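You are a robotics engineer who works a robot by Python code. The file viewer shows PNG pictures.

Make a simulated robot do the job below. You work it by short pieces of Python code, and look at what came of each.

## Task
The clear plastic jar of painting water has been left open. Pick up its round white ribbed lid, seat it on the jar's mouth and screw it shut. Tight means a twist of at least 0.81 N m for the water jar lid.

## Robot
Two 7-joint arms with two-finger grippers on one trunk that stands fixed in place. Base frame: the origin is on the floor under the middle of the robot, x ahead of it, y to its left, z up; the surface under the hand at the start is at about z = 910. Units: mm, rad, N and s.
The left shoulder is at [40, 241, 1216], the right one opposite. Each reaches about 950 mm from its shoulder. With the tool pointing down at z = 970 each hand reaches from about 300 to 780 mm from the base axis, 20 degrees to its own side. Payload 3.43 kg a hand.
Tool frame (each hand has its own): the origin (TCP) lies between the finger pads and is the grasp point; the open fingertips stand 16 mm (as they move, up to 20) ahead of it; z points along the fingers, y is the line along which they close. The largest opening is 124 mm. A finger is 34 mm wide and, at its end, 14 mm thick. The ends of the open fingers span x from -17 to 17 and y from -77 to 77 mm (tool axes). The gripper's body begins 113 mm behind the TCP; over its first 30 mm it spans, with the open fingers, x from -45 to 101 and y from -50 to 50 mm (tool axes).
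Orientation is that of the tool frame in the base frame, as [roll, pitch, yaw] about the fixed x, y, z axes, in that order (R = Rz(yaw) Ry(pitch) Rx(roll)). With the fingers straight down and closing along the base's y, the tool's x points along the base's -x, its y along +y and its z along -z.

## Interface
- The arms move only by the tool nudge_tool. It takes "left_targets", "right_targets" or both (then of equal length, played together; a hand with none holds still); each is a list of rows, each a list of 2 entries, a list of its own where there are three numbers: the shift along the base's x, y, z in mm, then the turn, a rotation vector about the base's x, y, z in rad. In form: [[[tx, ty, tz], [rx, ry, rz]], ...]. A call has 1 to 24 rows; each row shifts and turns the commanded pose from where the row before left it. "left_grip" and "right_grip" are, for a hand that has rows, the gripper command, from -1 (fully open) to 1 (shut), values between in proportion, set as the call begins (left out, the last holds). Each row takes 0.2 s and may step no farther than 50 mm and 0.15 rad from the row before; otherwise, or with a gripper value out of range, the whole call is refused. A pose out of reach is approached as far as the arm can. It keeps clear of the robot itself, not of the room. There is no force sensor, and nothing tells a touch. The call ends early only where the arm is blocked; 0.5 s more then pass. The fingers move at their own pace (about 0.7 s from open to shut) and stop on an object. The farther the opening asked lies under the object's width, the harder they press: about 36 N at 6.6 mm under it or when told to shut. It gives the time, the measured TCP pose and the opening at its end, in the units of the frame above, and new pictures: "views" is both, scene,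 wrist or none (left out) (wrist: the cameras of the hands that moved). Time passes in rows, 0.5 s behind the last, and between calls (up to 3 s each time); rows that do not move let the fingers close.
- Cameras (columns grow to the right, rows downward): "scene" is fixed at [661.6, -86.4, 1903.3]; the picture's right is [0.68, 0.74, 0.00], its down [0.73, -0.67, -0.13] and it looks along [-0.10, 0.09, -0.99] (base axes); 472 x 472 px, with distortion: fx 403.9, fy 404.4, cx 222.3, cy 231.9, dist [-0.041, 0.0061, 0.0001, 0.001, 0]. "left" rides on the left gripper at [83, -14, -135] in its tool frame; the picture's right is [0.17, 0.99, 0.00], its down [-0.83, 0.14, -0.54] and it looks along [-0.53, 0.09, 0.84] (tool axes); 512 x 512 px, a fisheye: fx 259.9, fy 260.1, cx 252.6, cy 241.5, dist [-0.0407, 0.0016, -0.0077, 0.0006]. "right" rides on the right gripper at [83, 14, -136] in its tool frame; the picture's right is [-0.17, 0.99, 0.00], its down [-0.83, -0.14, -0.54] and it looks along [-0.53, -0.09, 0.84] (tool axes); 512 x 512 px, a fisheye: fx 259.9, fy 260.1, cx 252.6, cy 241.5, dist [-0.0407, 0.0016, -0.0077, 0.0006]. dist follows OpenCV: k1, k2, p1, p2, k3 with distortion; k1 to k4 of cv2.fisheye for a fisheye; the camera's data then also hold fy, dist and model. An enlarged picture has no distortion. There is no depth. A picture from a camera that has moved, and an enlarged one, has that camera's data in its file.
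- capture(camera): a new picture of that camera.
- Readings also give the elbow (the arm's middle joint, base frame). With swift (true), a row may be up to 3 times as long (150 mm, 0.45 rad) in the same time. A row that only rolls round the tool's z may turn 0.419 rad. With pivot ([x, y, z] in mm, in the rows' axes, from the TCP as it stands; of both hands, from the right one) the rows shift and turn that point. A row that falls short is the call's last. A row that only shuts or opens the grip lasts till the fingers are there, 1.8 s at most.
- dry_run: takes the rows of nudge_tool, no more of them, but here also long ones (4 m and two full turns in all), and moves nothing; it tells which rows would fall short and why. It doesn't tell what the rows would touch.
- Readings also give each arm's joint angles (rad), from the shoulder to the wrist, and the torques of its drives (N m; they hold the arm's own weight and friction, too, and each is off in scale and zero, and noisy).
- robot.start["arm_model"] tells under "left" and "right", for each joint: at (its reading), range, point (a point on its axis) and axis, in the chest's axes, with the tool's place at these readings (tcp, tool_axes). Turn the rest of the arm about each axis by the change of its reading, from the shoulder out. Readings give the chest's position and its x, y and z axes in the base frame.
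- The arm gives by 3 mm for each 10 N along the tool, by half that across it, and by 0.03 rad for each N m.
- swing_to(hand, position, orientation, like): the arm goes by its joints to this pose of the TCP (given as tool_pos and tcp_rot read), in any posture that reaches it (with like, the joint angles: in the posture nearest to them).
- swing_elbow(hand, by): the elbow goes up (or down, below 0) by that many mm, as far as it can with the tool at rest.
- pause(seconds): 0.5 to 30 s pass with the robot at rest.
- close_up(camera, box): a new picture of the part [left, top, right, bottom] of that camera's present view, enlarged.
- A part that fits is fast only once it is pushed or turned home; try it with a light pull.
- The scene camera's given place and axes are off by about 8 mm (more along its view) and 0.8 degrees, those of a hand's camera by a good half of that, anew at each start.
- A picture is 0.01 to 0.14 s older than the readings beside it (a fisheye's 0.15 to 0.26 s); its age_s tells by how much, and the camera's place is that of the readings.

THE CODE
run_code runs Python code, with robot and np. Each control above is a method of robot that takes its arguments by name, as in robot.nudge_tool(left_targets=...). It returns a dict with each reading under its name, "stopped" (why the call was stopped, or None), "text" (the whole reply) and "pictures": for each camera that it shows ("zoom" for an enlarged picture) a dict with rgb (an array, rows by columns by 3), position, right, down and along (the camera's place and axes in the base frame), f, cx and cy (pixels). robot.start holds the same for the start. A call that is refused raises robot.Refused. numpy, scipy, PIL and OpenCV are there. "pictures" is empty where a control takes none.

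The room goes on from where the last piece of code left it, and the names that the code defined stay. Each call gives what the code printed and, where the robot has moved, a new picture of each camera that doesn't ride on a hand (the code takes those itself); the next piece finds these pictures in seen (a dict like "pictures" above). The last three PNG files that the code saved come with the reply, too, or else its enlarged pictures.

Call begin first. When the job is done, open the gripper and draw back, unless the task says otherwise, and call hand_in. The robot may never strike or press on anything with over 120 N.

Request:
begin()

```text
The code runs in /workdir/runs/start0.
t: 0.0
left_tool_pos: [320.5, 116.6, 1234.3]
left_tcp_rot: [-3.141, -0.001, 3.059]
left_grip_width: 124.1
left_joint angles: [2.136, 0.644, -1.354, 2.096, -1.681, 2.234, -2.443]
left_joint torques: [9.88, -1.76, 5.29, -5.01, 0.1, 0.05, 0.24]
left_elbow: [300.0, 437.5, 1388.0]
right_tool_pos: [290.7, -177.6, 1245.6]
right_tcp_rot: [3.138, -0.001, 3.053]
right_grip_width: 124.1
right_joint angles: [2.108, 0.813, -1.225, 2.19, -1.733, 2.426, -2.407]
right_joint torques: [11.56, -3.03, 5.84, -3.75, 0.02, -0.04, -0.1]
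right_elbow: [265.5, -485.5, 1365.6]
chest position: [0.6, 0.6, 1214.4]
chest axes: [[1.0, 0.0, 0.0], [0.0, 1.0, 0.0], [0.0, 0.0, 1.0]]
at 0 s; pictures: scene
```

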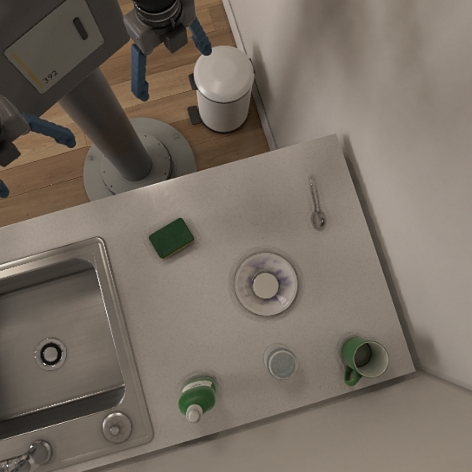

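```python
from PIL import Image
import cv2
print(robot.start.keys())
print(robot.start['arm_model'])
for k,v in robot.start['pictures'].items():
    print(k,{a:b for a,b in v.items() if a!='rgb'})
z=robot.close_up(camera='scene',box=[215,235,335,395])
print(z['text'])
Image.fromarray(z['pictures']['zoom']['rgb']).save('z1.png')
l=robot.capture(camera='left'); r=robot.capture(camera='right')
Image.fromarray(l['pictures']['left']['rgb']).save('l.png')
Image.fromarray(r['pictures']['right']['rgb']).save('r.png')
print(l['text'])
print({a:b for a,b in l['pictures']['left'].items() if a!='rgb'})
```

```text
dict_keys(['stopped', 'text', 't', 'left_tool_pos', 'left_tcp_rot', 'left_grip_width', 'left_joint angles', 'left_joint torques', 'left_elbow', 'right_tool_pos', 'right_tcp_rot', 'right_grip_width', 'right_joint angles', 'right_joint torques', 'right_elbow', 'chest position', 'chest axes', 'pictures', 'arm_model'])
{'left': {'at': [2.13716, 0.6449, -1.35507, 2.09597, -1.68128, 2.23455, -2.44364], 'range': [[-1.15192, 2.96706], [-0.40143, 2.56563], [-2.56563, 2.56563], [0.03491, 2.51327], [-2.86234, 2.86234], [-2.86234, 2.86234], [-3.00197, 3.00197]], 'point': [[40.0, 168.3, 0.0], [40.0, 241.2, 0.0], [114.1, 307.3, 47.1], [298.9, 437.0, 172.5], [322.2, 337.1, 214.7], [320.2, 116.1, 263.1], [320.1, 115.9, 208.1]], 'axis': [[0.0, -1.0, 0.0], [-0.5365, 0.0, 0.8439], [-0.6744, -0.6011, -0.4288], [0.6327, -0.1711, -0.7553], [0.0088, 0.9768, -0.214], [0.6104, 0.6157, 0.4983], [0.0008, 0.0022, 1.0]], 'slides': [False, False, False, False, False, False, False], 'tcp': [320.0, 115.5, 18.1], 'tool_axes': [[-0.9965, 0.0836, 0.0006], [0.0836, 0.9965, -0.0023], [-0.0008, -0.0022, -1.0]]}, 'right': {'at': [2.10801, 0.81315, -1.22592, 2.19004, -1.73241, 2.42618, -2.40698], 'range': [[-1.15192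, 2.96706], [-0.40143, 2.56563], [-2.56563, 2.56563], [0.03491, 2.51327], [-2.86234, 2.86234], [-2.86234, 2.86234], [-3.00197, 3.00197]], 'point': [[40.0, -168.4, 0.0], [40.0, -241.3, 0.0], [104.9, -321.1, 38.6], [269.2, -487.1, 148.8], [291.2, -392.9, 203.1], [290.0, -178.3, 274.9], [290.0, -178.2, 219.9]], 'axis': [[0.0, -1.0, 0.0], [0.5117, 0.0, -0.8592], [0.5905, -0.7264, 0.3517], [-0.6925, -0.2323, 0.6829], [-0.0053, 0.9483, 0.3172], [-0.5226, 0.6914, -0.4989], [-0.0004, 0.0015, -1.0]], 'slides': [False, False, False, False, False, False, False], 'tcp': [289.9, -178.0, 29.9], 'tool_axes': [[-0.9962, 0.0869, 0.0006], [0.0869, 0.9962, 0.0015], [-0.0004, 0.0015, -1.0]]}}
scene {'position': array([ 661.6,  -86.4, 1903.3]), 'right': array([0.6753, 0.7375, 0.    ]), 'down': array([ 0.731 , -0.6693, -0.133 ]), 'along': array([-0.0981,  0.0898, -0.9911]), 'f': 403.9, 'cx': 222.3, 'cy': 231.9, 'fy': 404.4, 'dist': array([-0.041 ,  0.0061,  0.0001,  0.001 ,  0.    ]), 'model': 'radial', 'age_s': 0.059}
right {'position': array([ 208.3, -156.9, 1380.5]), 'right': array([0.2514, 0.9679, 0.0017]), 'down': array([ 0.815 , -0.2126,  0.539 ]), 'along': array([ 0.5221, -0.1342, -0.8423]), 'f': 259.9, 'cx': 252.6, 'cy': 241.5, 'fy': 260.1, 'dist': array([-0.0407,  0.0016, -0.0077,  0.0006]), 'model': 'fisheye', 'age_s': 0.213}
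left {'position': array([ 236.6,  108.7, 1369.6]), 'right': array([-0.0838,  0.9965, -0.005 ]), 'down': array([0.8398, 0.0734, 0.5378]), 'along': array([ 0.5363,  0.0409, -0.8431]), 'f': 259.9, 'cx': 252.6, 'cy': 241.5, 'fy': 260.1, 'dist': array([-0.0407,  0.0016, -0.0077,  0.0006]), 'model': 'fisheye', 'age_s': 0.21}
2.93 times; it has an f, cx and cy of its own
taken
{'position': array([ 236.6,  108.7, 1369.6]), 'right': array([-0.0838,  0.9965, -0.005 ]), 'down': array([0.8398, 0.0734, 0.5378]), 'along': array([ 0.5363,  0.0409, -0.8431]), 'f': 259.9, 'cx': 252.6, 'cy': 241.5, 'fy': 260.1, 'dist': array([-0.0407,  0.0016, -0.0077,  0.0006]), 'model': 'fisheye', 'age_s': 0.21}
at 0 s; pictures: z1.png, l.png, r.png
```

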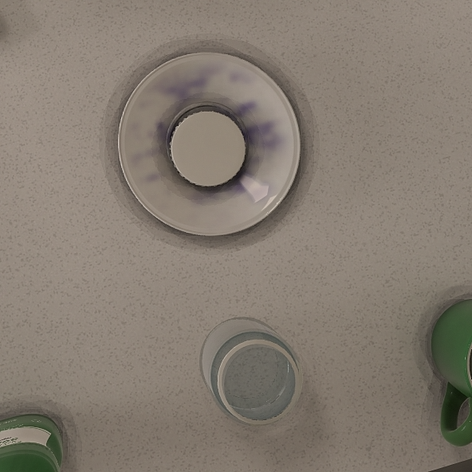

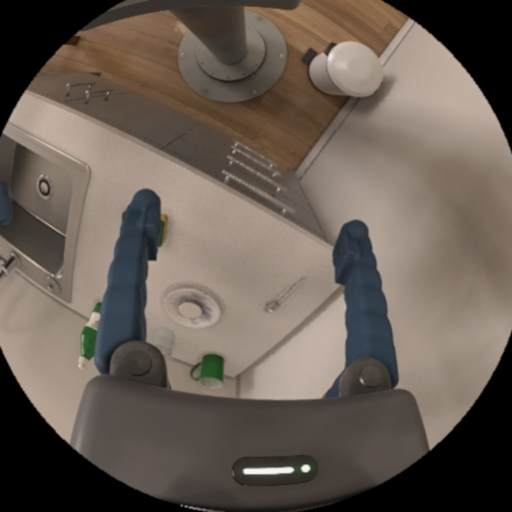

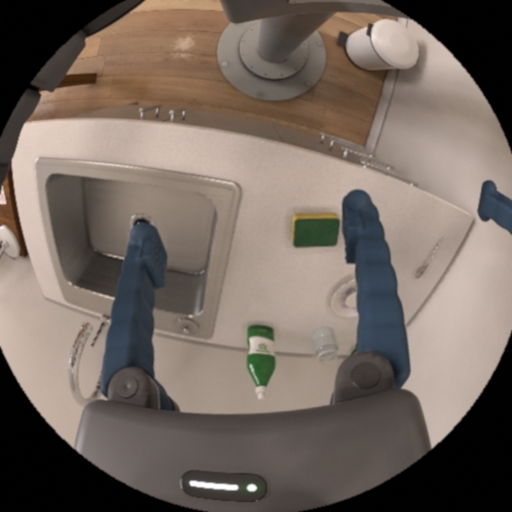

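```python
from scipy.spatial.transform import Rotation as Rot
def ray(p,u,v):
    fx=p['f']; fy=p.get('fy',fx)
    K=np.array([[fx,0,p['cx']],[0,fy,p['cy']],[0,0,1.]])
    pt=np.array([[[u,v]]],float)
    m=p.get('model',None)
    if m=='fisheye':
        xy=cv2.fisheye.undistortPoints(pt,K,np.array(p['dist'],float).reshape(4,1))[0,0]
    elif m=='radial':
        xy=cv2.undistortPoints(pt,K,np.array(p['dist'],float))[0,0]
    else:
        xy=np.array([(u-p['cx'])/fx,(v-p['cy'])/fy])
    d=xy[0]*np.array(p['right'])+xy[1]*np.array(p['down'])+np.array(p['along'])
    return np.array(p['position'],float),d/np.linalg.norm(d)
def onz(p,u,v,z):
    o,d=ray(p,u,v); return o+d*(z-o[2])/d[2]
def proj(p,X):
    X=np.atleast_2d(np.array(X,float))-np.array(p['position'])
    c=np.stack([X@np.array(p['right']),X@np.array(p['down']),X@np.array(p['along'])],1)
    fx=p['f']; fy=p.get('fy',fx)
    K=np.array([[fx,0,p['cx']],[0,fy,p['cy']],[0,0,1.]])
    m=p.get('model',None)
    if m=='fisheye':
        return cv2.fisheye.projectPoints(c.reshape(-1,1,3),np.zeros(3),np.zeros(3),K,np.array(p['dist'],float).reshape(4,1))[0].reshape(-1,2)
    if m=='radial':
        return cv2.projectPoints(c.reshape(-1,1,3),np.zeros(3),np.zeros(3),K,np.array(p['dist'],float))[0].reshape(-1,2)
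    return np.stack([c[:,0]/c[:,2]*fx+p['cx'],c[:,1]/c[:,2]*fy+p['cy']],1)
def tri(rs):
    A=np.zeros((3,3));b=np.zeros(3)
    for o,d in rs:
        M=np.eye(3)-np.outer(d,d);A+=M;b+=M@o
    X=np.linalg.solve(A,b)
    return X,[np.linalg.norm(np.cross(X-o,d)) for o,d in rs]
S=robot.start['pictures']['scene']
Z=z['pictures']['zoom']
print({a:b for a,b in Z.items() if a!='rgb'})
L=l['pictures']['left'];Rr=r['pictures']['right']
print('lid',tri([ray(Z,208,149),ray(L,190,310)]))
print('jar top',tri([ray(Z,258,381),ray(Rr,328,354)]))
for n,(u,v) in dict(lid=(265,286),jar=(282,363),mug=(370,359),soap=(198,390),sponge=(171,237),c1=(338,133),c2=(415,371),e1=(0,227),e2=(83,468),spoon=(318,220)).items():
    print(n,onz(S,u,v,910).round(),onz(S,u,v,990).round())
a=robot.close_up(camera='scene',box=[240,325,320,405]);Image.fromarray(a['pictures']['zoom']['rgb']).save('z1.png')
b=robot.close_up(camera='scene',box=[226,245,306,325]);Image.fromarray(b['pictures']['zoom']['rgb']).save('z2.png')
c=robot.close_up(camera='left',box=[130,270,240,380]);Image.fromarray(c['pictures']['zoom']['rgb']).save('z3.png')
```

```text
{'position': array([ 661.6,  -86.4, 1903.3]), 'right': array([0.6753, 0.7375, 0.    ]), 'down': array([ 0.731 , -0.6693, -0.133 ]), 'along': array([-0.0981,  0.0898, -0.9911]), 'f': 1182.0, 'cx': 80.5, 'cy': -9.0, 'age_s': 0.059}
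lid (array([730.90060718, -10.29704381, 936.11544517]), [np.float64(0.5059444096203087), np.float64(0.5059444096203186)])
jar top (array([ 877.33415936, -104.86977102,  990.36742885]), [np.float64(0.5797462438944764), np.float64(0.5797462438944238)])
lid [732.  -9. 910.] [726. -16. 990.]
jar [ 892. -104.  910.] [ 874. -103.  990.]
mug [1029.   57.  910.] [1000.   46.  990.]
soap [ 803. -294.  910.] [ 792. -277.  990.]
sponge [487. -99. 910.] [501. -98. 990.]
c1 [575. 397. 910.] [582. 358. 990.]
c2 [1124.  117.  910.] [1087.  101.  990.]
e1 [ 176. -401.  910.] [ 215. -376.  990.]
e2 [ 754. -614.  910.] [ 746. -571.  990.]
spoon [702. 200. 910.] [699. 177. 990.]
at 0 s; pictures: z1.png, z2.png, z3.png
```

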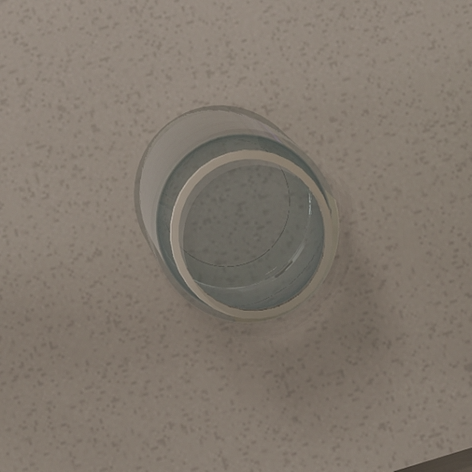

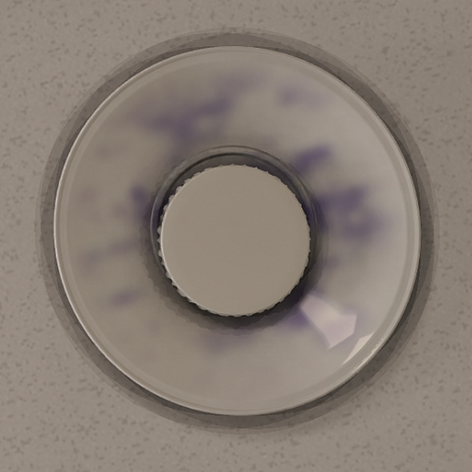

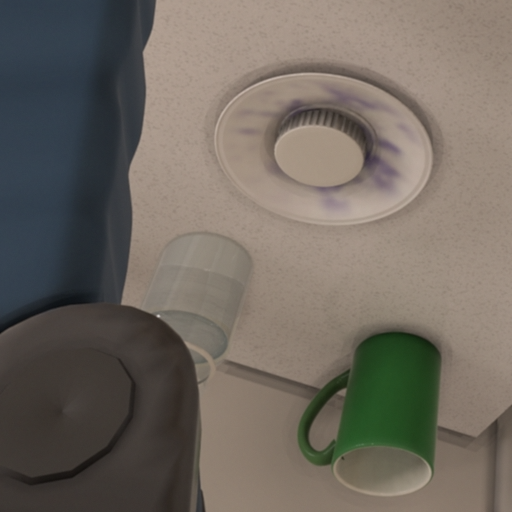

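```python
np.set_printoptions(suppress=True,precision=3,linewidth=160)
print('wall floor',onz(S,226,5,0).round(),onz(S,276,148,0).round())
print('wall top skirting',onz(S,232,5,80).round(),onz(S,280,146,80).round())
print('sponge',[onz(S,u,v,940).round() for u,v in [(149,238),(182,217),(195,238),(161,259)]])
print('soap top',tri([ray(S,194,414),ray(Rr,260,396)]))
print('sponge corner',tri([ray(S,182,218),ray(Rr,338,219)]),tri([ray(S,161,258),ray(Rr,295,246)]))
print('counter corner',tri([ray(S,338,133),ray(Rr,474,217)]))
print('sink edge',onz(S,102,238,910).round(),onz(S,153,440,910).round())
AM=robot.start['arm_model'];CH=np.array(robot.start['chest position'])
def fk(h,q,allp=False):
    m=AM[h];Rm=np.eye(3);t=np.zeros(3);pts=[];axs=[]
    for i in range(7):
        a=np.array(m['axis'][i]);a=a/np.linalg.norm(a);p=np.array(m['point'][i])
        pts.append(Rm@p+t+CH);axs.append(Rm@a)
        Ri=Rot.from_rotvec(a*(q[i]-m['at'][i])).as_matrix()
        t=Rm@(p-Ri@p)+t;Rm=Rm@Ri
    P=Rm@np.array(m['tcp'])+t+CH;Rt=Rm@np.array(m['tool_axes']).T
    return (P,Rt,np.array(pts),np.array(axs)) if allp else (P,Rt)
from scipy.optimize import least_squares
def ik(h,P,Rt,q0,w=0.5):
    rg=np.array(AM[h]['range']);q0=np.array(q0,float)
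    def f(q):
        p,r=fk(h,q);return np.r_[p-P,300*Rot.from_matrix(r@Rt.T).as_rotvec(),w*(q-q0)]
    s=least_squares(f,np.clip(q0,rg[:,0]+.06,rg[:,1]-.06),bounds=(rg[:,0]+.05,rg[:,1]-.05))
    return s.x,np.linalg.norm(s.fun[:6])
def toolR(heading,pitch,camup=True):
    # heading (deg) of the fingers in plan, pitch (deg) below horizontal
    h=np.radians(heading);p=np.radians(pitch)
    z=np.array([np.cos(h)*np.cos(p),np.sin(h)*np.cos(p),-np.sin(p)])
    x=np.array([np.cos(h)*np.sin(p),np.sin(h)*np.sin(p),np.cos(p)])*(1 if camup else -1)
    return np.stack([x,np.cross(z,x),z],1)
def rpy(Rm): return Rot.from_matrix(Rm).as_euler('xyz')
def mat(e): return Rot.from_euler('xyz',e).as_matrix()
st=robot.start
rng=np.random.default_rng(0)
def sols(h,P,Rt,n=14):
    rg=np.array(AM[h]['range']);out=[]
    for i in range(n):
        q0=np.array(st[h+'_joint angles']) if i==0 else rng.uniform(rg[:,0],rg[:,1])
        q,e=ik(h,np.array(P,float),Rt,q0,0.2)
        if e<2: out.append(q);print(q.round(2),fk(h,q,True)[2][3].round(),round(e,2))
    return out
print('jar grasp');s1=sols('right',[877,-105,950],toolR(9,20))
print('jar hold');s2=sols('right',[560,120,950],toolR(40,20))
```

```text
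wall floor [-393.  905.    0.] [345. 560.   0.]
wall top skirting [-329.  885.   80.] [364. 553.  80.]
sponge [array([ 458., -139.,  940.]), array([474., -47., 940.]), array([533., -57., 940.]), array([ 515., -151.,  940.])]
soap top (array([ 798.926, -287.557, 1125.067]), [np.float64(3.8935978253167347), np.float64(3.893597825316802)])
sponge corner (array([474.819, -48.218, 936.626]), [np.float64(0.2146716915744105), np.float64(0.21467169157436697)]) (array([ 513.62 , -147.502,  940.931]), [np.float64(2.0211388655883975), np.float64(2.0211388655884357)])
counter corner (array([575.877, 394.772, 913.558]), [np.float64(0.7717625209393728), np.float64(0.7717625209393744)])
sink edge [ 372. -227.  910.] [ 816. -449.  910.]
jar grasp
[ 0.9   0.14 -0.65  1.    0.23 -0.68 -2.42] [ 343. -271. 1008.] 0.0
[ 1.44  0.3  -1.92  1.    0.28 -0.6  -1.24] [ 395. -319. 1157.] 0.0
jar hold
[ 0.45  0.18 -0.85  1.96  0.4  -1.08 -2.47] [ 218. -283.  895.] 0.0
[ 1.79  0.12 -2.37  1.96  2.66  1.16  1.98] [ 403. -262. 1272.] 0.0
[ 1.11  0.42 -1.6   1.96  2.81  1.05  1.05] [ 352. -360. 1060.] 0.0
at 0 s; pictures: none, as the robot has not moved
```

```python
def upd(res):
    global st
    st=res
    if res.get('stopped'): print('STOPPED',res['stopped'])
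    return res
def pose(h): return np.array(st[h+'_tool_pos'],float),mat(st[h+'_tcp_rot'])
def rows_to(h,P=None,Rt=None,step=25,astep=0.08,frm=None):
    p0,r0=pose(h) if frm is None else frm
    d=np.zeros(3) if P is None else np.array(P,float)-p0
    rv=np.zeros(3) if Rt is None else Rot.from_matrix(Rt@r0.T).as_rotvec()
    n=int(max(1,np.ceil(np.linalg.norm(d)/step),np.ceil(np.linalg.norm(rv)/astep)))
    return [[(d/n).tolist(),(rv/n).tolist()] for _ in range(n)]
def play(h,rows,grip=None,**kw):
    for i in range(0,len(rows),24):
        a={h+'_targets':rows[i:i+24]}
        if grip is not None: a[h+'_grip']=grip
        res=upd(robot.nudge_tool(**a,**kw))
        if res['stopped']: break
    return res
def show(h):
    print(h,'t',st['t'],np.array(st[h+'_tool_pos']),np.array(st[h+'_tcp_rot']),'w',st[h+'_grip_width'],'\n  q',np.array(st[h+'_joint angles']),'elb',st[h+'_elbow'],'\n  tq',st[h+'_joint torques'])
def go(h,P=None,Rt=None,step=25,astep=0.08,grip=None):
    res=play(h,rows_to(h,P,Rt,step,astep),grip);show(h);return res
def cap(c,name=None):
    p=robot.capture(camera=c)['pictures'][c]
    if name: Image.fromarray(p['rgb']).save(name)
    return p
def zoom(c,box,name=None):
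    p=robot.close_up(camera=c,box=[int(round(b)) for b in box])['pictures']['zoom']
    if name: Image.fromarray(p['rgb']).save(name)
    return p
def zoomat(c,X,half,name=None,p=None):
    p=p or cap(c);u,v=proj(p,X)[0];n=p['rgb'].shape[0]
    u=min(max(u,half),n-half);v=min(max(v,half),n-half)
    return zoom(c,[u-half,v-half,u+half,v+half],name)
Rl=toolR(-20,90,camup=False)
rows=rows_to('left',[620,30,1090],Rl)
print(robot.dry_run(left_targets=rows)['text'])
```

```text
left hand would fall short: row 13, 14 (row 13: joint 7 at its end (1 is at the shoulder); short by 25.0 mm and 0.035 rad; another posture of the arm reaches the last pose)
at 0 s; pictures: scene
```

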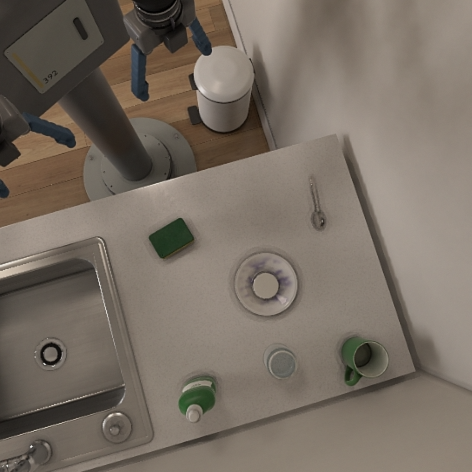

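```python
Rl=toolR(10,90,camup=False)
rows=rows_to('left',[600,10,1090],Rl)
t=robot.dry_run(left_targets=rows)['text'];print(t)
if 'fall short' not in t or 'no row' in t:
    go('left',[600,10,1090],Rl)
    L1=cap('left','l.png')
    Zl1=zoomat('left',[731,-10,930],55,'z1.png',L1)
    Zj1=zoomat('left',[877,-105,955],45,'z2.png',L1)
```

```text
every row is in reach
left t 3.4 [ 601.     9.7 1089.8] [-3.137 -0.002 -2.97 ] w 124.1 
  q [ 1.843  0.168 -1.682  1.166 -1.941  1.972 -2.627] elb [393.9, 274.0, 1310.7] 
  tq [16.17, 1.24, 7.5, -2.44, 0.05, 0.02, 0.24]
at 3 s; pictures: scene, l.png, z1.png, z2.png
```

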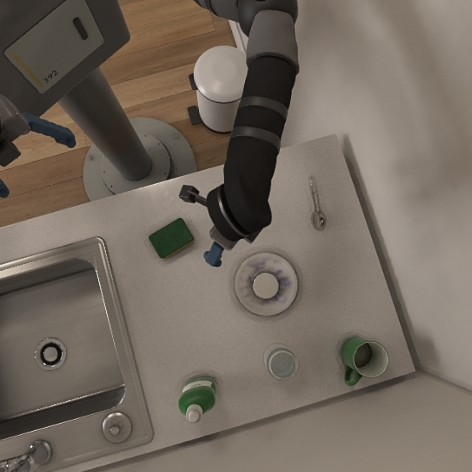

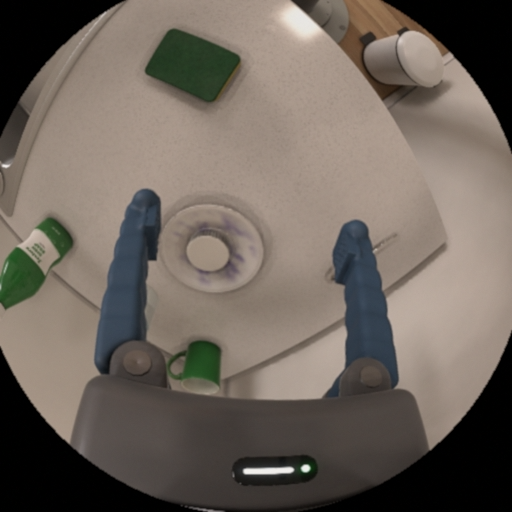

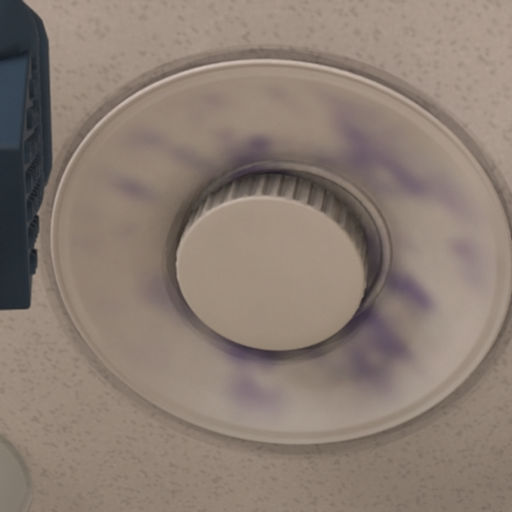

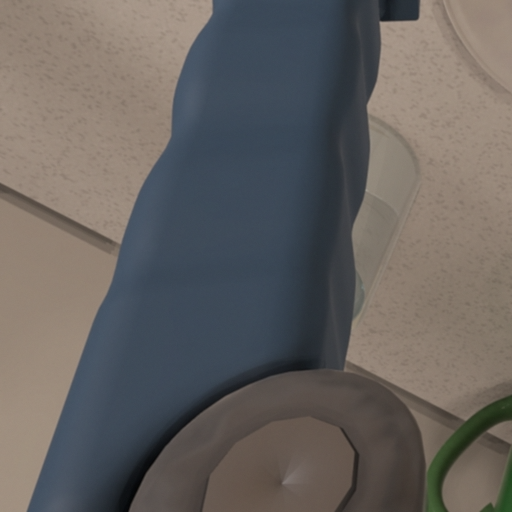

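```python
go('left',[540,190,1140],toolR(30,90,False))
Pt=np.array([660,-150,1130.]);Rt=toolR(9,30)
qr=np.array(st['right_joint angles'])
for q0 in ([1.6,0.5,-1.7,1.8,0.3,-0.6,-1.24],[1.8,0.7,-1.5,1.8,0.3,-0.6,-1.24],[1.8,0.7,-1.5,1.8,-2.5,0.6,1.24]):
    q,e=ik('right',Pt,Rt,q0);print(q,e)
    for s in np.linspace(0,1,7):
        P,R_,pts,_=fk('right',qr+(q-qr)*s,True);print('   ',P.round(),R_[:,2].round(2),pts[3].round(),pts[5].round())
```

```text
left t 5.6 [ 538.1  190.7 1139.8] [-3.141  0.005 -2.619] w 124.1 
  q [ 1.976  0.661 -1.682  1.618 -1.962  2.089 -2.37 ] elb [325.6, 443.6, 1335.5] 
  tq [14.48, -2.66, 7.21, -3.2, 0.09, 0.25, 0.17]
[ 1.959  0.783 -1.93   2.056  1.035 -1.2   -1.334] 0.0016952680498694141
    [ 291. -177. 1245.] [ 0.  0. -1.] [ 270. -486. 1363.] [ 290. -178. 1490.]
    [ 280.  -90. 1233.] [-0.19  0.33 -0.92] [ 277. -484. 1355.] [ 327. -171. 1460.]
    [ 276.    5. 1272.] [-0.35  0.7  -0.62] [ 284. -483. 1347.] [ 361. -167. 1425.]
    [ 342.   69. 1335.] [-0.2   0.96 -0.21] [ 290. -481. 1338.] [ 390. -166. 1386.]
    [ 481.   68. 1346.] [0.27 0.96 0.01] [ 295. -480. 1329.] [ 415. -168. 1344.]
    [ 616.  -13. 1263.] [ 0.74  0.66 -0.15] [ 300. -479. 1320.] [ 435. -174. 1299.]
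    [ 660. -150. 1130.] [ 0.86  0.14 -0.5 ] [ 304. -478. 1310.] [ 450. -183. 1252.]
[ 1.92   0.792 -1.883  2.056  1.041 -1.225 -1.353] 0.001669118965399944
    [ 291. -177. 1245.] [ 0.  0. -1.] [ 270. -486. 1363.] [ 290. -178. 1490.]
    [ 280.  -89. 1234.] [-0.19  0.34 -0.92] [ 277. -485. 1354.] [ 327. -172. 1460.]
    [ 276.    6. 1275.] [-0.35  0.71 -0.61] [ 284. -483. 1344.] [ 361. -168. 1425.]
    [ 343.   68. 1341.] [-0.19  0.96 -0.19] [ 291. -482. 1334.] [ 390. -168. 1387.]
    [ 484.   65. 1353.] [0.28 0.96 0.03] [ 296. -481. 1323.] [ 415. -170. 1344.]
    [ 619.  -15. 1267.] [ 0.75  0.65 -0.13] [ 301. -481. 1312.] [ 436. -175. 1299.]
    [ 660. -150. 1130.] [ 0.86  0.14 -0.5 ] [ 305. -481. 1301.] [ 450. -183. 1252.]
[ 1.925  0.791 -1.889  2.056 -2.775  1.222  1.117] 0.0013478223631889204
    [ 291. -177. 1245.] [ 0.  0. -1.] [ 270. -486. 1363.] [ 290. -178. 1490.]
    [ 374. -162. 1219.] [ 0.19  0.04 -0.98] [ 277. -485. 1354.] [ 327. -172. 1460.]
    [ 453. -157. 1199.] [ 0.38  0.05 -0.92] [ 284. -483. 1344.] [ 361. -168. 1425.]
    [ 524. -157. 1181.] [ 0.55  0.04 -0.84] [ 290. -482. 1334.] [ 390. -168. 1386.]
    [ 583. -158. 1166.] [ 0.69  0.05 -0.73] [ 296. -481. 1324.] [ 415. -170. 1344.]
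    [ 629. -157. 1150.] [ 0.79  0.07 -0.61] [ 301. -481. 1313.] [ 436. -175. 1299.]
    [ 660. -150. 1130.] [ 0.86  0.14 -0.5 ] [ 305. -480. 1302.] [ 450. -183. 1252.]
at 6 s; pictures: scene
```

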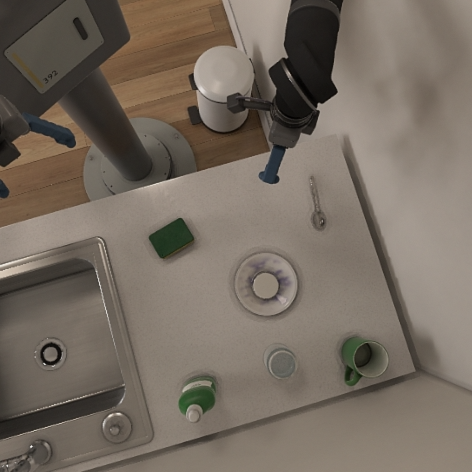

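```python
P1=np.array([560,-380,1280.]);R1=toolR(10,70,False)
q1,e=ik('right',P1,R1,qr);print(q1,e)
Pt=np.array([680,-330,1290.]);Rt=toolR(15,25)
q,e=ik('right',Pt,Rt,[q1[0],q1[1],q1[2],q1[3],0.8,-0.9,-1.3]);print(q,e)
for s in np.linspace(0,1,7):
    P,R_,pts,_=fk('right',q1+(q-q1)*s,True);print('   ',P.round(),R_[:,2].round(2),pts[3].round(),pts[5].round())
print(robot.dry_run(right_targets=rows_to('right',P1,R1))['text'])
```

```text
[ 2.822  0.867 -2.516  1.804 -1.577  1.423 -2.952] 72.43323275931513
[ 2.582  1.027 -2.391  1.801  1.625 -0.615 -2.345] 0.005718071415295077
    [ 549. -351. 1255.] [ 0.46 -0.02 -0.89] [ 144. -508. 1445.] [ 435. -347. 1472.]
    [ 550. -244. 1269.] [ 0.44  0.45 -0.78] [ 150. -514. 1434.] [ 442. -353. 1459.]
    [ 566. -178. 1332.] [ 0.48  0.74 -0.47] [ 156. -520. 1423.] [ 448. -360. 1447.]
    [ 605. -177. 1400.] [ 0.62  0.77 -0.14] [ 160. -526. 1412.] [ 453. -366. 1434.]
    [ 655. -228. 1423.] [0.81 0.59 0.01] [ 164. -532. 1401.] [ 458. -373. 1420.]
    [ 689. -293. 1380.] [ 0.93  0.36 -0.11] [ 168. -538. 1390.] [ 462. -380. 1407.]
    [ 680. -330. 1290.] [ 0.88  0.23 -0.42] [ 170. -543. 1378.] [ 466. -388. 1394.]
right hand would fall short: row 8, 9, 10, 11, 12, 13, 14 (row 8: joint 7 at its end (1 is at the shoulder); short by 6.0 mm and 0.017 rad; another posture of the arm reaches the last pose)
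at 6 s; pictures: scene
```

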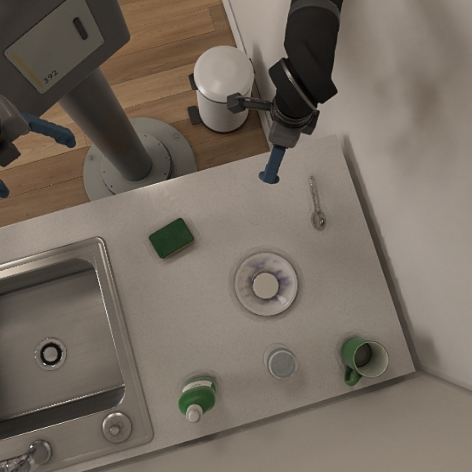

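```python
Pt=np.array([660,-340,1260.]);Rt=toolR(15,25)
q,e=ik('right',Pt,Rt,[2.0,0.9,-1.8,1.9,0.8,-0.9,-1.3]);print(q,e)
for s in np.linspace(0,1,9):
    P,R_,pts,_=fk('right',qr+(q-qr)*s,True);print('   ',P.round(),R_[:,2].round(2),pts[3].round(),pts[5].round())
print(fk('left',st['left_joint angles'],True)[2].round())
```

```text
[ 2.089  1.232 -1.771  1.896  1.512 -0.897 -2.306] 0.0036296225145166796
    [ 291. -177. 1245.] [ 0.  0. -1.] [ 270. -486. 1363.] [ 290. -178. 1490.]
    [ 274. -129. 1251.] [-0.18  0.27 -0.95] [ 260. -500. 1354.] [ 317. -197. 1482.]
    [ 262.  -74. 1292.] [-0.33  0.59 -0.74] [ 250. -513. 1345.] [ 343. -218. 1473.]
    [ 283.  -32. 1368.] [-0.34  0.86 -0.38] [ 239. -525. 1336.] [ 367. -243. 1460.]
    [ 355.  -27. 1450.] [-0.14  0.99  0.02] [ 227. -537. 1326.] [ 389. -270. 1446.]
    [ 467.  -71. 1496.] [0.24 0.93 0.27] [ 215. -548. 1316.] [ 408. -300. 1429.]
    [ 583. -156. 1474.] [0.65 0.71 0.26] [ 202. -558. 1305.] [ 424. -331. 1410.]
    [ 656. -255. 1385.] [ 0.9   0.44 -0.01] [ 189. -567. 1294.] [ 437. -364. 1388.]
    [ 660. -340. 1260.] [ 0.88  0.23 -0.42] [ 174. -576. 1284.] [ 446. -398. 1364.]
[[  41.  169. 1214.]
 [  41.  242. 1214.]
 [ 120.  309. 1249.]
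 [ 325.  442. 1333.]
 [ 409.  374. 1356.]
 [ 538.  190. 1384.]
 [ 539.  190. 1329.]]
at 6 s; pictures: none, as the robot has not moved
```

```python
upd(robot.swing_to(hand='right',position=Pt.tolist(),orientation=rpy(Rt).tolist(),like=q.tolist()));show('right')
rows=rows_to('right',[660,-150,1200],toolR(9,30))+rows_to('right',[710,-135,1060],toolR(9,25),frm=(np.array([660,-150,1200.]),toolR(9,30)))
print(len(rows),robot.dry_run(right_targets=rows)['text'])
R1p=cap('right','r.png')
```

```text
right t 10.6 [ 660.2 -339.8 1259.8] [-3.138 -1.133  0.263] w 124.1 
  q [ 2.033  1.234 -1.705  1.894  1.517 -0.916 -2.314] elb [178.5, -576.8, 1278.1] 
  tq [14.38, -5.24, 10.05, -0.23, -0.46, 0.48, -0.06]
14 every row is in reach
at 11 s; pictures: scene, r.png
```

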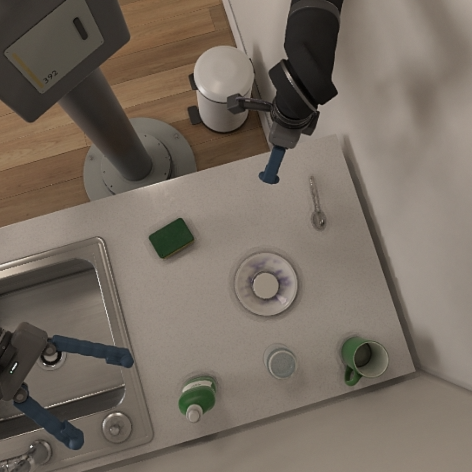

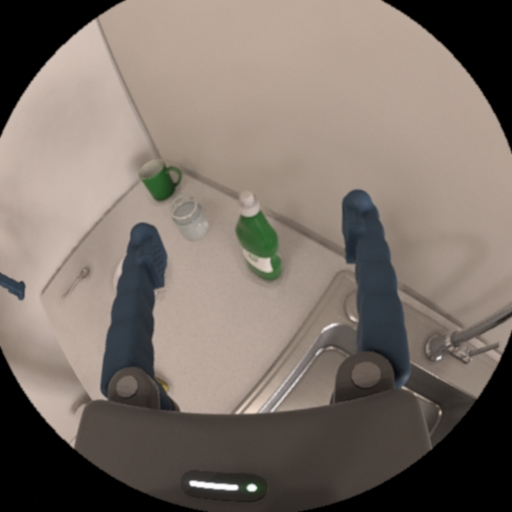

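```python
Zj0=zoomat('right',[877,-105,955],45,None,R1p)
play('right',rows);show('right')
R2p=cap('right','r.png')
Zj2=zoomat('right',[877,-105,955],55,'z1.png',R2p)
Zl2=zoomat('right',[731,-10,925],70,'z2.png',R2p)
```

```text
right t 14.0 [ 708.8 -137.4 1060.9] [-3.137 -1.132  0.146] w 124.1 
  q [ 1.655  0.716 -1.82   1.901  0.709 -1.166 -1.288] elb [334.7, -460.4, 1232.0] 
  tq [19.53, 0.02, 10.06, 0.85, -0.99, -0.22, -0.11]
at 14 s; pictures: scene, r.png, z1.png, z2.png
```

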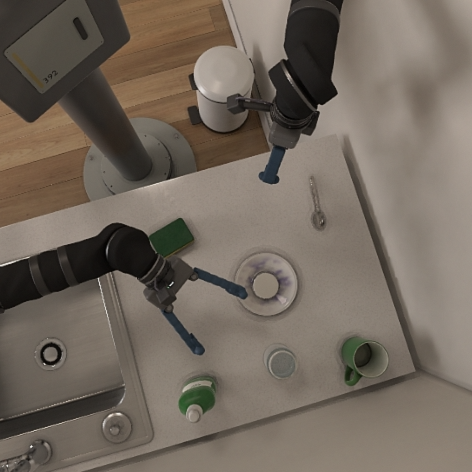

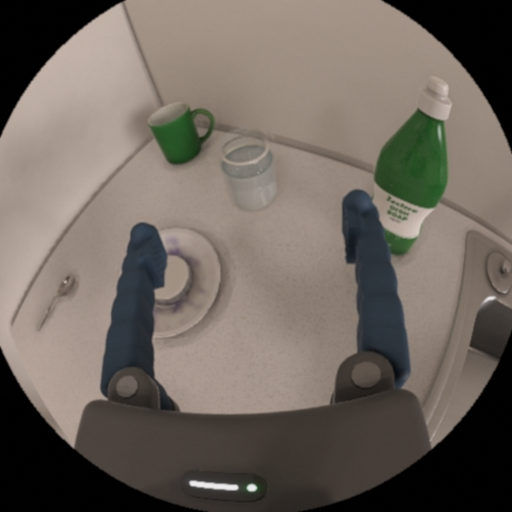

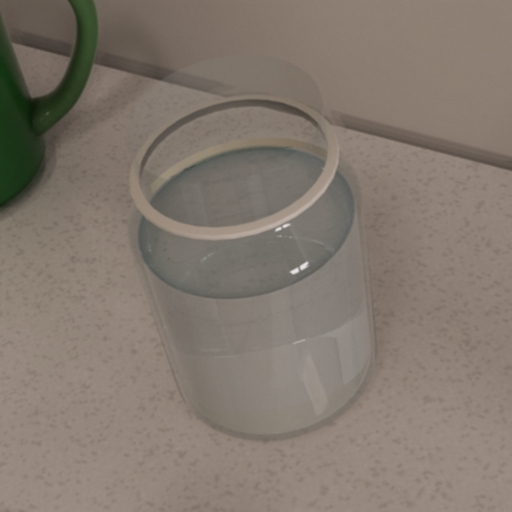

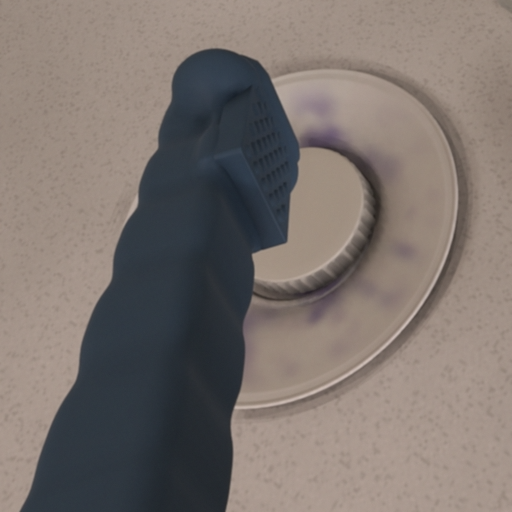

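```python
def circ(c,r,n=90,nrm=None):
    a=np.linspace(0,2*np.pi,n);P=np.stack([r*np.cos(a),r*np.sin(a),0*a],1)
    if nrm is not None: P=Rot.from_rotvec(np.r_[nrm,0]).apply(P)
    return P+np.array(c)
def fitc(obs,x0,fixz=None,fixr=None):
    rs=[[ray(p,u,v) for u,v in pts] for p,pts in obs]
    def f(x):
        z=x[2] if fixz is None else fixz;r=x[3] if fixr is None else fixr;o_=[]
        for rr in rs:
            for o,d in rr:
                X=o+d*(z-o[2])/d[2];o_.append(np.hypot(X[0]-x[0],X[1]-x[1])-r)
        return o_+[1e-4*(x[2]-x0[2]),1e-4*(x[3]-x0[3])]
    s=least_squares(f,np.array(x0,float));x=s.x.copy()
    if fixz is not None:x[2]=fixz
    if fixr is not None:x[3]=fixr
    return x,np.std(s.fun).round(2)
def overlay(p,curves,name,sc=2):
    im=cv2.resize(np.ascontiguousarray(p['rgb']),None,fx=sc,fy=sc,interpolation=cv2.INTER_CUBIC)
    cols=[(255,0,0),(0,255,0),(0,80,255),(255,255,0),(255,0,255)]
    for i,c in enumerate(curves):
        for u,v in proj(p,c): cv2.circle(im,(int(round((u+.5)*sc-.5)),int(round((v+.5)*sc-.5))),1,cols[i%5],-1)
    Image.fromarray(im).save(name)
A=a['pictures']['zoom'];B=b['pictures']['zoom']
rimR=[(130,183),(250,95),(339,150),(215,238),(300,214),(170,122),(315,112),(155,222)]
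rimS=[(170,232),(252,150),(333,235),(250,319),(194,176),(310,177),(309,294),(193,292)]
x,e=fitc([(Zj2,rimR),(A,rimS)],[877,-105,995,30]);print(x,e);JR=x
baseR=[(270,440),(215,429),(185,400),(330,420),(368,378),(375,350)]
xb,e=fitc([(Zj2,baseR)],[877,-105,912,35],fixz=912);print(xb,e)
wat=[(139,240),(235,298),(355,205),(265,147),(175,287),(320,265)]
xw,e=fitc([(Zj2,wat)],[877,-105,970,35],fixr=32);print(xw,e)
overlay(Zj2,[circ(x[:3],x[3]),circ([x[0],x[1],911],34),circ([x[0],x[1],970],34)],'z1.png')
lidL=[(177,262),(270,196),(366,282),(275,350),(205,213),(340,222),(340,331),(205,322)]
lidS=[(160,238),(235,165),(310,240),(236,314),(182,187),(288,187),(288,293),(182,292)]
xl,e=fitc([(Zl1,lidL),(B,lidS)],[731,-10,936,30]);print(xl,e)
sauL=[(51,232),(265,59),(290,444),(110,113),(440,120),(130,383),(460,378)]
sauS=[(54,230),(237,46),(420,230),(237,415),(107,100),(367,100),(367,361),(107,360)]
xs,e=fitc([(Zl1,sauL),(B,sauS)],[731,-10,930,75]);print(xs,e)
overlay(Zl1,[circ(xl[:3],xl[3]),circ(xs[:3],xs[3]),circ(xl[:3]-[0,0,16],xl[3])],'z2.png')
```

```text
[ 876.151 -104.732  998.62    30.193] 0.43
[ 880.669 -103.749  912.      34.906] 0.27
[ 872.437 -105.938  982.298   32.   ] 0.22
[730.495  -8.965 942.441  29.55 ] 0.65
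[728.498  -5.549 940.643  72.526] 1.38
at 14 s; pictures: z1.png, z2.png
```

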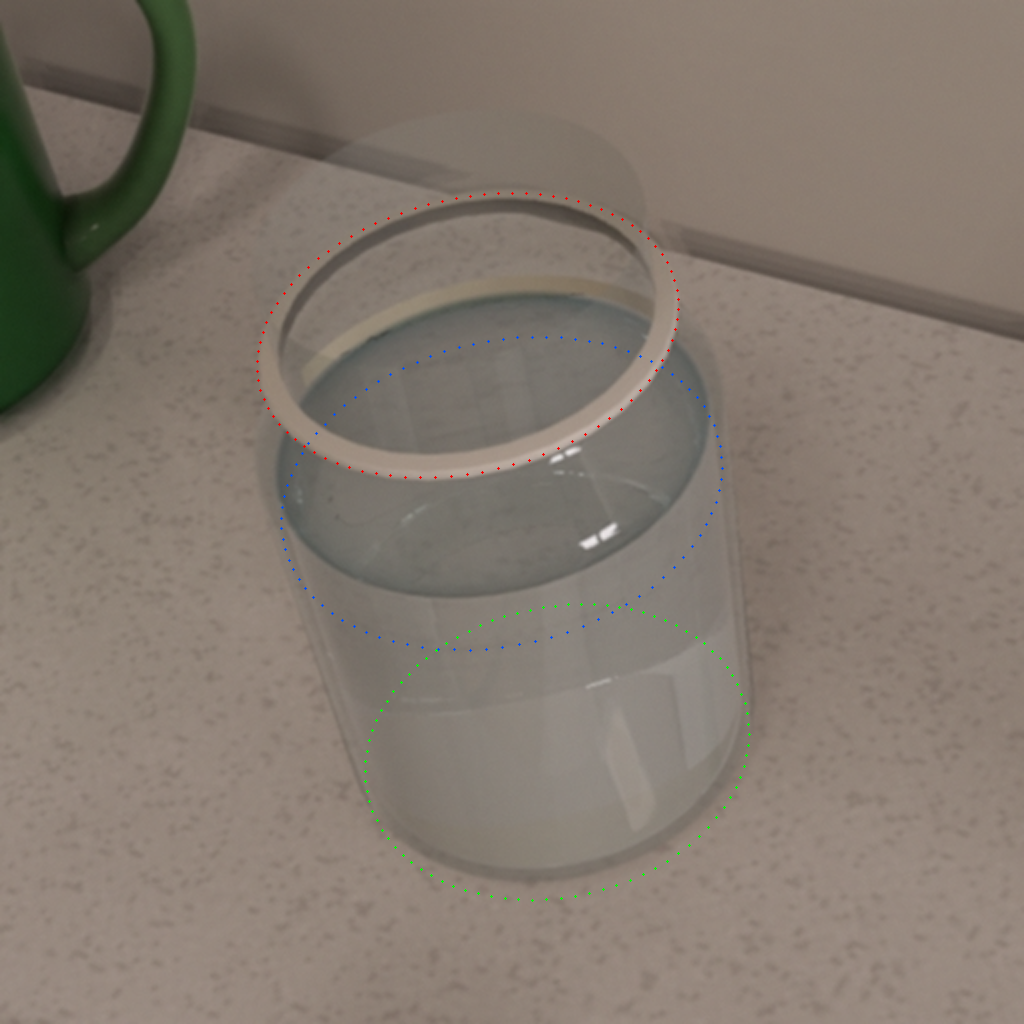

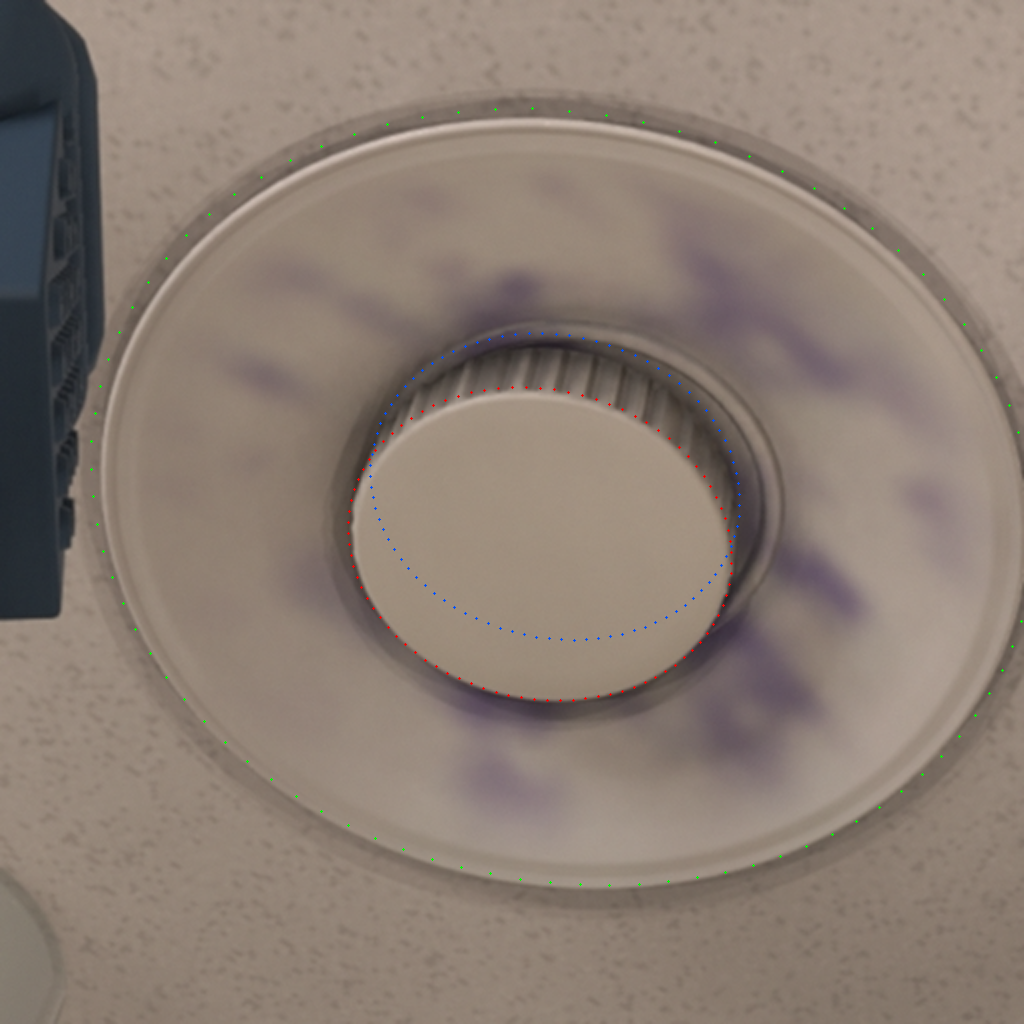

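```python
import time
GP=np.array([(620,-130),(630,90),(790,-180),(830,-10),(570,10),(700,-210),(790,110),(720,-130),(540,130)],float)
def rect(p,c,half=30,res=0.25,z=910):
    n=int(2*half/res);g=(np.arange(n)-(n-1)/2)*res
    X,Y=np.meshgrid(g,g);P=np.stack([c[0]+X.ravel(),c[1]+Y.ravel(),np.full(n*n,z)],1)
    uv=proj(p,P).astype(np.float32).reshape(n,n,2)
    return cv2.remap(np.ascontiguousarray(p['rgb']),uv[...,0],uv[...,1],cv2.INTER_CUBIC)
VIEWS=[]
def collect(c):
    p=cap(c);out={}
    for i,g in enumerate(GP):
        X=np.r_[g,910];d=X-p['position'];dist=np.linalg.norm(d)
        if d@p['along']/dist<0.6 or -d[2]/dist<0.55: continue
        half=max(p['f']*48/dist,p['rgb'].shape[0]/14)
        u,v=proj(p,X)[0];n=p['rgb'].shape[0]
        if min(u,v)<half or max(u,v)>n-half: continue
        out[i]=zoom(c,[u-half,v-half,u+half,v+half])
    VIEWS.append(dict(cam=c,full=p,z=out,pose=None if c=='scene' else pose(c)))
    return p
t0=time.time()
collect('right');collect('left');collect('scene')
print(time.time()-t0,[list(v['z']) for v in VIEWS])
def sheet(vs,name):
    rows_=[]
    for v in vs:
        rows_.append(np.hstack([cv2.resize(rect(v['z'][i],GP[i]),(160,160),interpolation=cv2.INTER_AREA) if i in v['z'] else np.zeros((160,160,3),np.uint8) for i in range(len(GP))]))
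    Image.fromarray(np.vstack(rows_)).save(name)
sheet(VIEWS,'z1.png')
```

```text
19.798580408096313 [[0, 1, 2, 3, 4, 5, 6, 7], [1, 3, 4, 6, 7, 8], [0, 1, 2, 3, 4, 5, 6, 7, 8]]
at 14 s; pictures: z1.png
```

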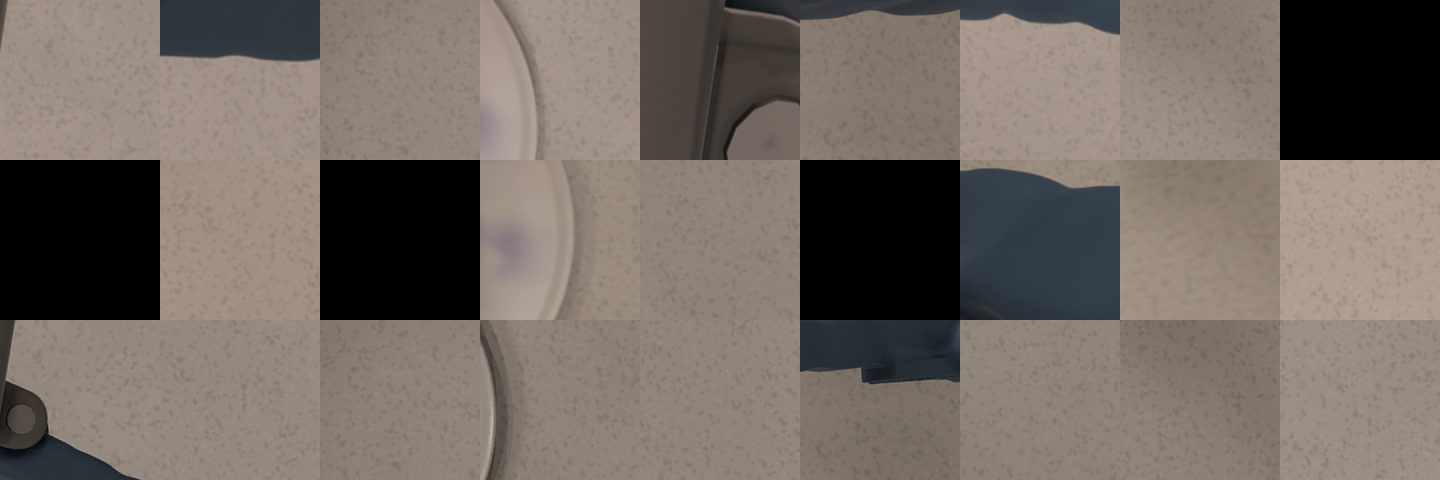

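```python
GP[3]=(860,-10)
for v in VIEWS: v['z'].pop(3,None)
def safe_go(h,P=None,Rt=None,step=25,astep=0.08,grip=None):
    rows=rows_to(h,P,Rt,step,astep)
    if len(rows)<=24: t=robot.dry_run(**{h+'_targets':rows})['text']
    else: t=robot.dry_run(**{h+'_targets':rows_to(h,P,Rt,50,0.28)})['text']
    if 'every row is in reach' not in t: raise Exception(t)
    res=play(h,rows,grip);show(h);return res
for P,hd,pt in [([700,-110,1050],25,55),([620,-50,1060],45,45),([600,-120,1090],-5,72)]:
    safe_go('right',P,toolR(hd,pt));upd(robot.pause(seconds=0.6));p=collect('right')
Image.fromarray(p['rgb']).save('r.png')
sheet(VIEWS,'z1.png')
```

```text
right t 16.3 [ 701.4 -107.  1048.9] [ 3.136 -0.613  0.447] w 124.1 
  q [ 1.854  0.576 -1.895  1.573  1.724 -1.037 -2.215] elb [353.7, -415.7, 1297.4] 
  tq [21.78, -0.46, 10.28, -1.28, -0.29, 0.24, -0.13]
right t 18.3 [ 619.3  -50.7 1059.7] [-3.14  -0.782  0.78 ] w 124.1 
  q [ 1.808  0.719 -1.822  1.887  1.546 -0.831 -2.372] elb [330.5, -460.2, 1279.6] 
  tq [18.9, -0.53, 10.44, 0.0, -0.22, 0.58, -0.12]
right t 22.0 [ 601.6 -119.2 1089.9] [-3.139 -0.316 -0.086] w 124.1 
  q [ 2.142  0.464 -2.059  1.686  2.169 -1.429 -1.52 ] elb [338.9, -382.6, 1386.7] 
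  tq [20.46, -1.12, 8.51, -2.98, -0.27, -0.13, -0.07]
at 23 s; pictures: scene, r.png, z1.png
```

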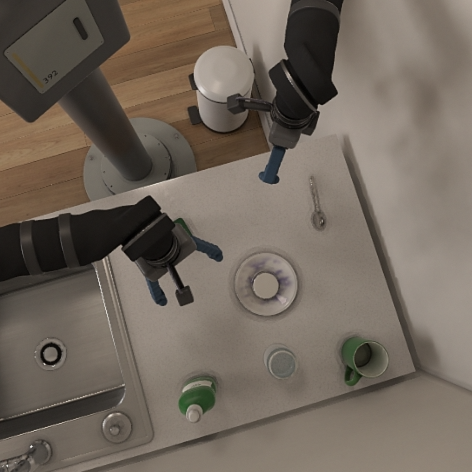

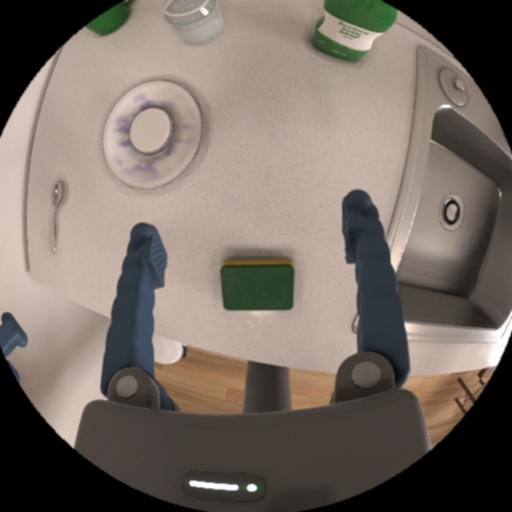

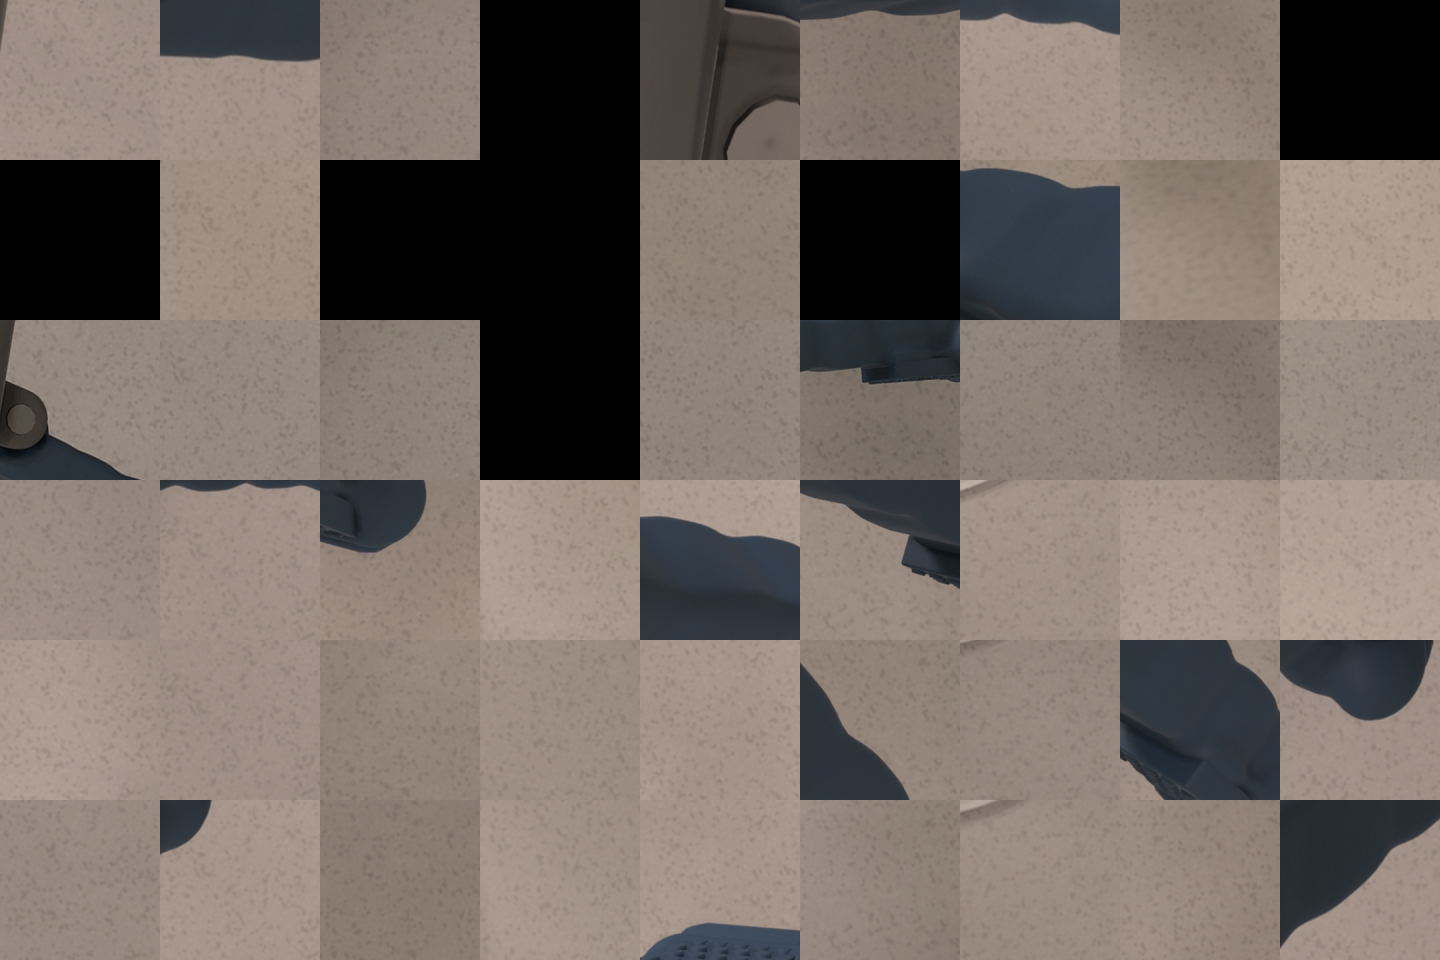

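```python
VIEWS[-1]['lid']=zoomat('right',[731,-10,925],65,None,p)
safe_go('right',[600,-330,1150],toolR(5,45));upd(robot.pause(seconds=0.6));collect('right');collect('scene')
VIEWS[-1]['lid']=zoom('scene',[226,245,306,325])
for P,hd,pt in [([640,10,1010],10,90),([620,20,1040],100,90),([630,20,1030],170,90)]:
    safe_go('left',P,toolR(hd,pt,False),astep=0.12);upd(robot.pause(seconds=0.6));p=collect('left')
    VIEWS[-1]['lid']=zoomat('left',[731,-10,925],85,None,p)
Image.fromarray(np.hstack([v['lid']['rgb'] for v in VIEWS[-3:]])).save('z2.png')
sheet(VIEWS[-5:],'z1.png')
```

```text
right t 24.9 [ 598.  -331.1 1150.9] [-3.137 -0.788  0.086] w 124.1 
  q [ 2.243  1.185 -2.046  2.065  1.609 -1.22  -1.913] elb [176.5, -569.9, 1307.9] 
  tq [12.87, -7.16, 9.64, -0.71, -0.65, 0.28, -0.12]
left t 28.2 [ 640.9    8.  1010.1] [ 3.138  0.001 -2.964] w 124.1 
  q [ 1.707  0.093 -1.721  0.988 -1.974  1.861 -2.674] elb [402.9, 245.5, 1260.2] 
  tq [17.71, 0.47, 6.64, -3.02, 0.06, 0.23, 0.23]
left t 32.1 [ 621.    19.  1038.6] [-3.135  0.003 -1.401] w 124.1 
  q [ 1.691  0.169 -1.576  1.126 -2.138  2.004 -1.103] elb [404.2, 270.4, 1261.9] 
  tq [16.78, 0.0, 7.0, -2.52, 0.11, 0.16, 0.21]
left t 35.3 [ 629.2   20.1 1030.5] [ 3.14  -0.01  -0.168] w 124.1 
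  q [ 1.593  0.155 -1.419  1.093 -2.358  2.121  0.037] elb [405.9, 265.9, 1227.7] 
  tq [17.15, -0.1, 6.89, -1.42, -0.02, 0.15, 0.25]
at 36 s; pictures: scene, z2.png, z1.png
```

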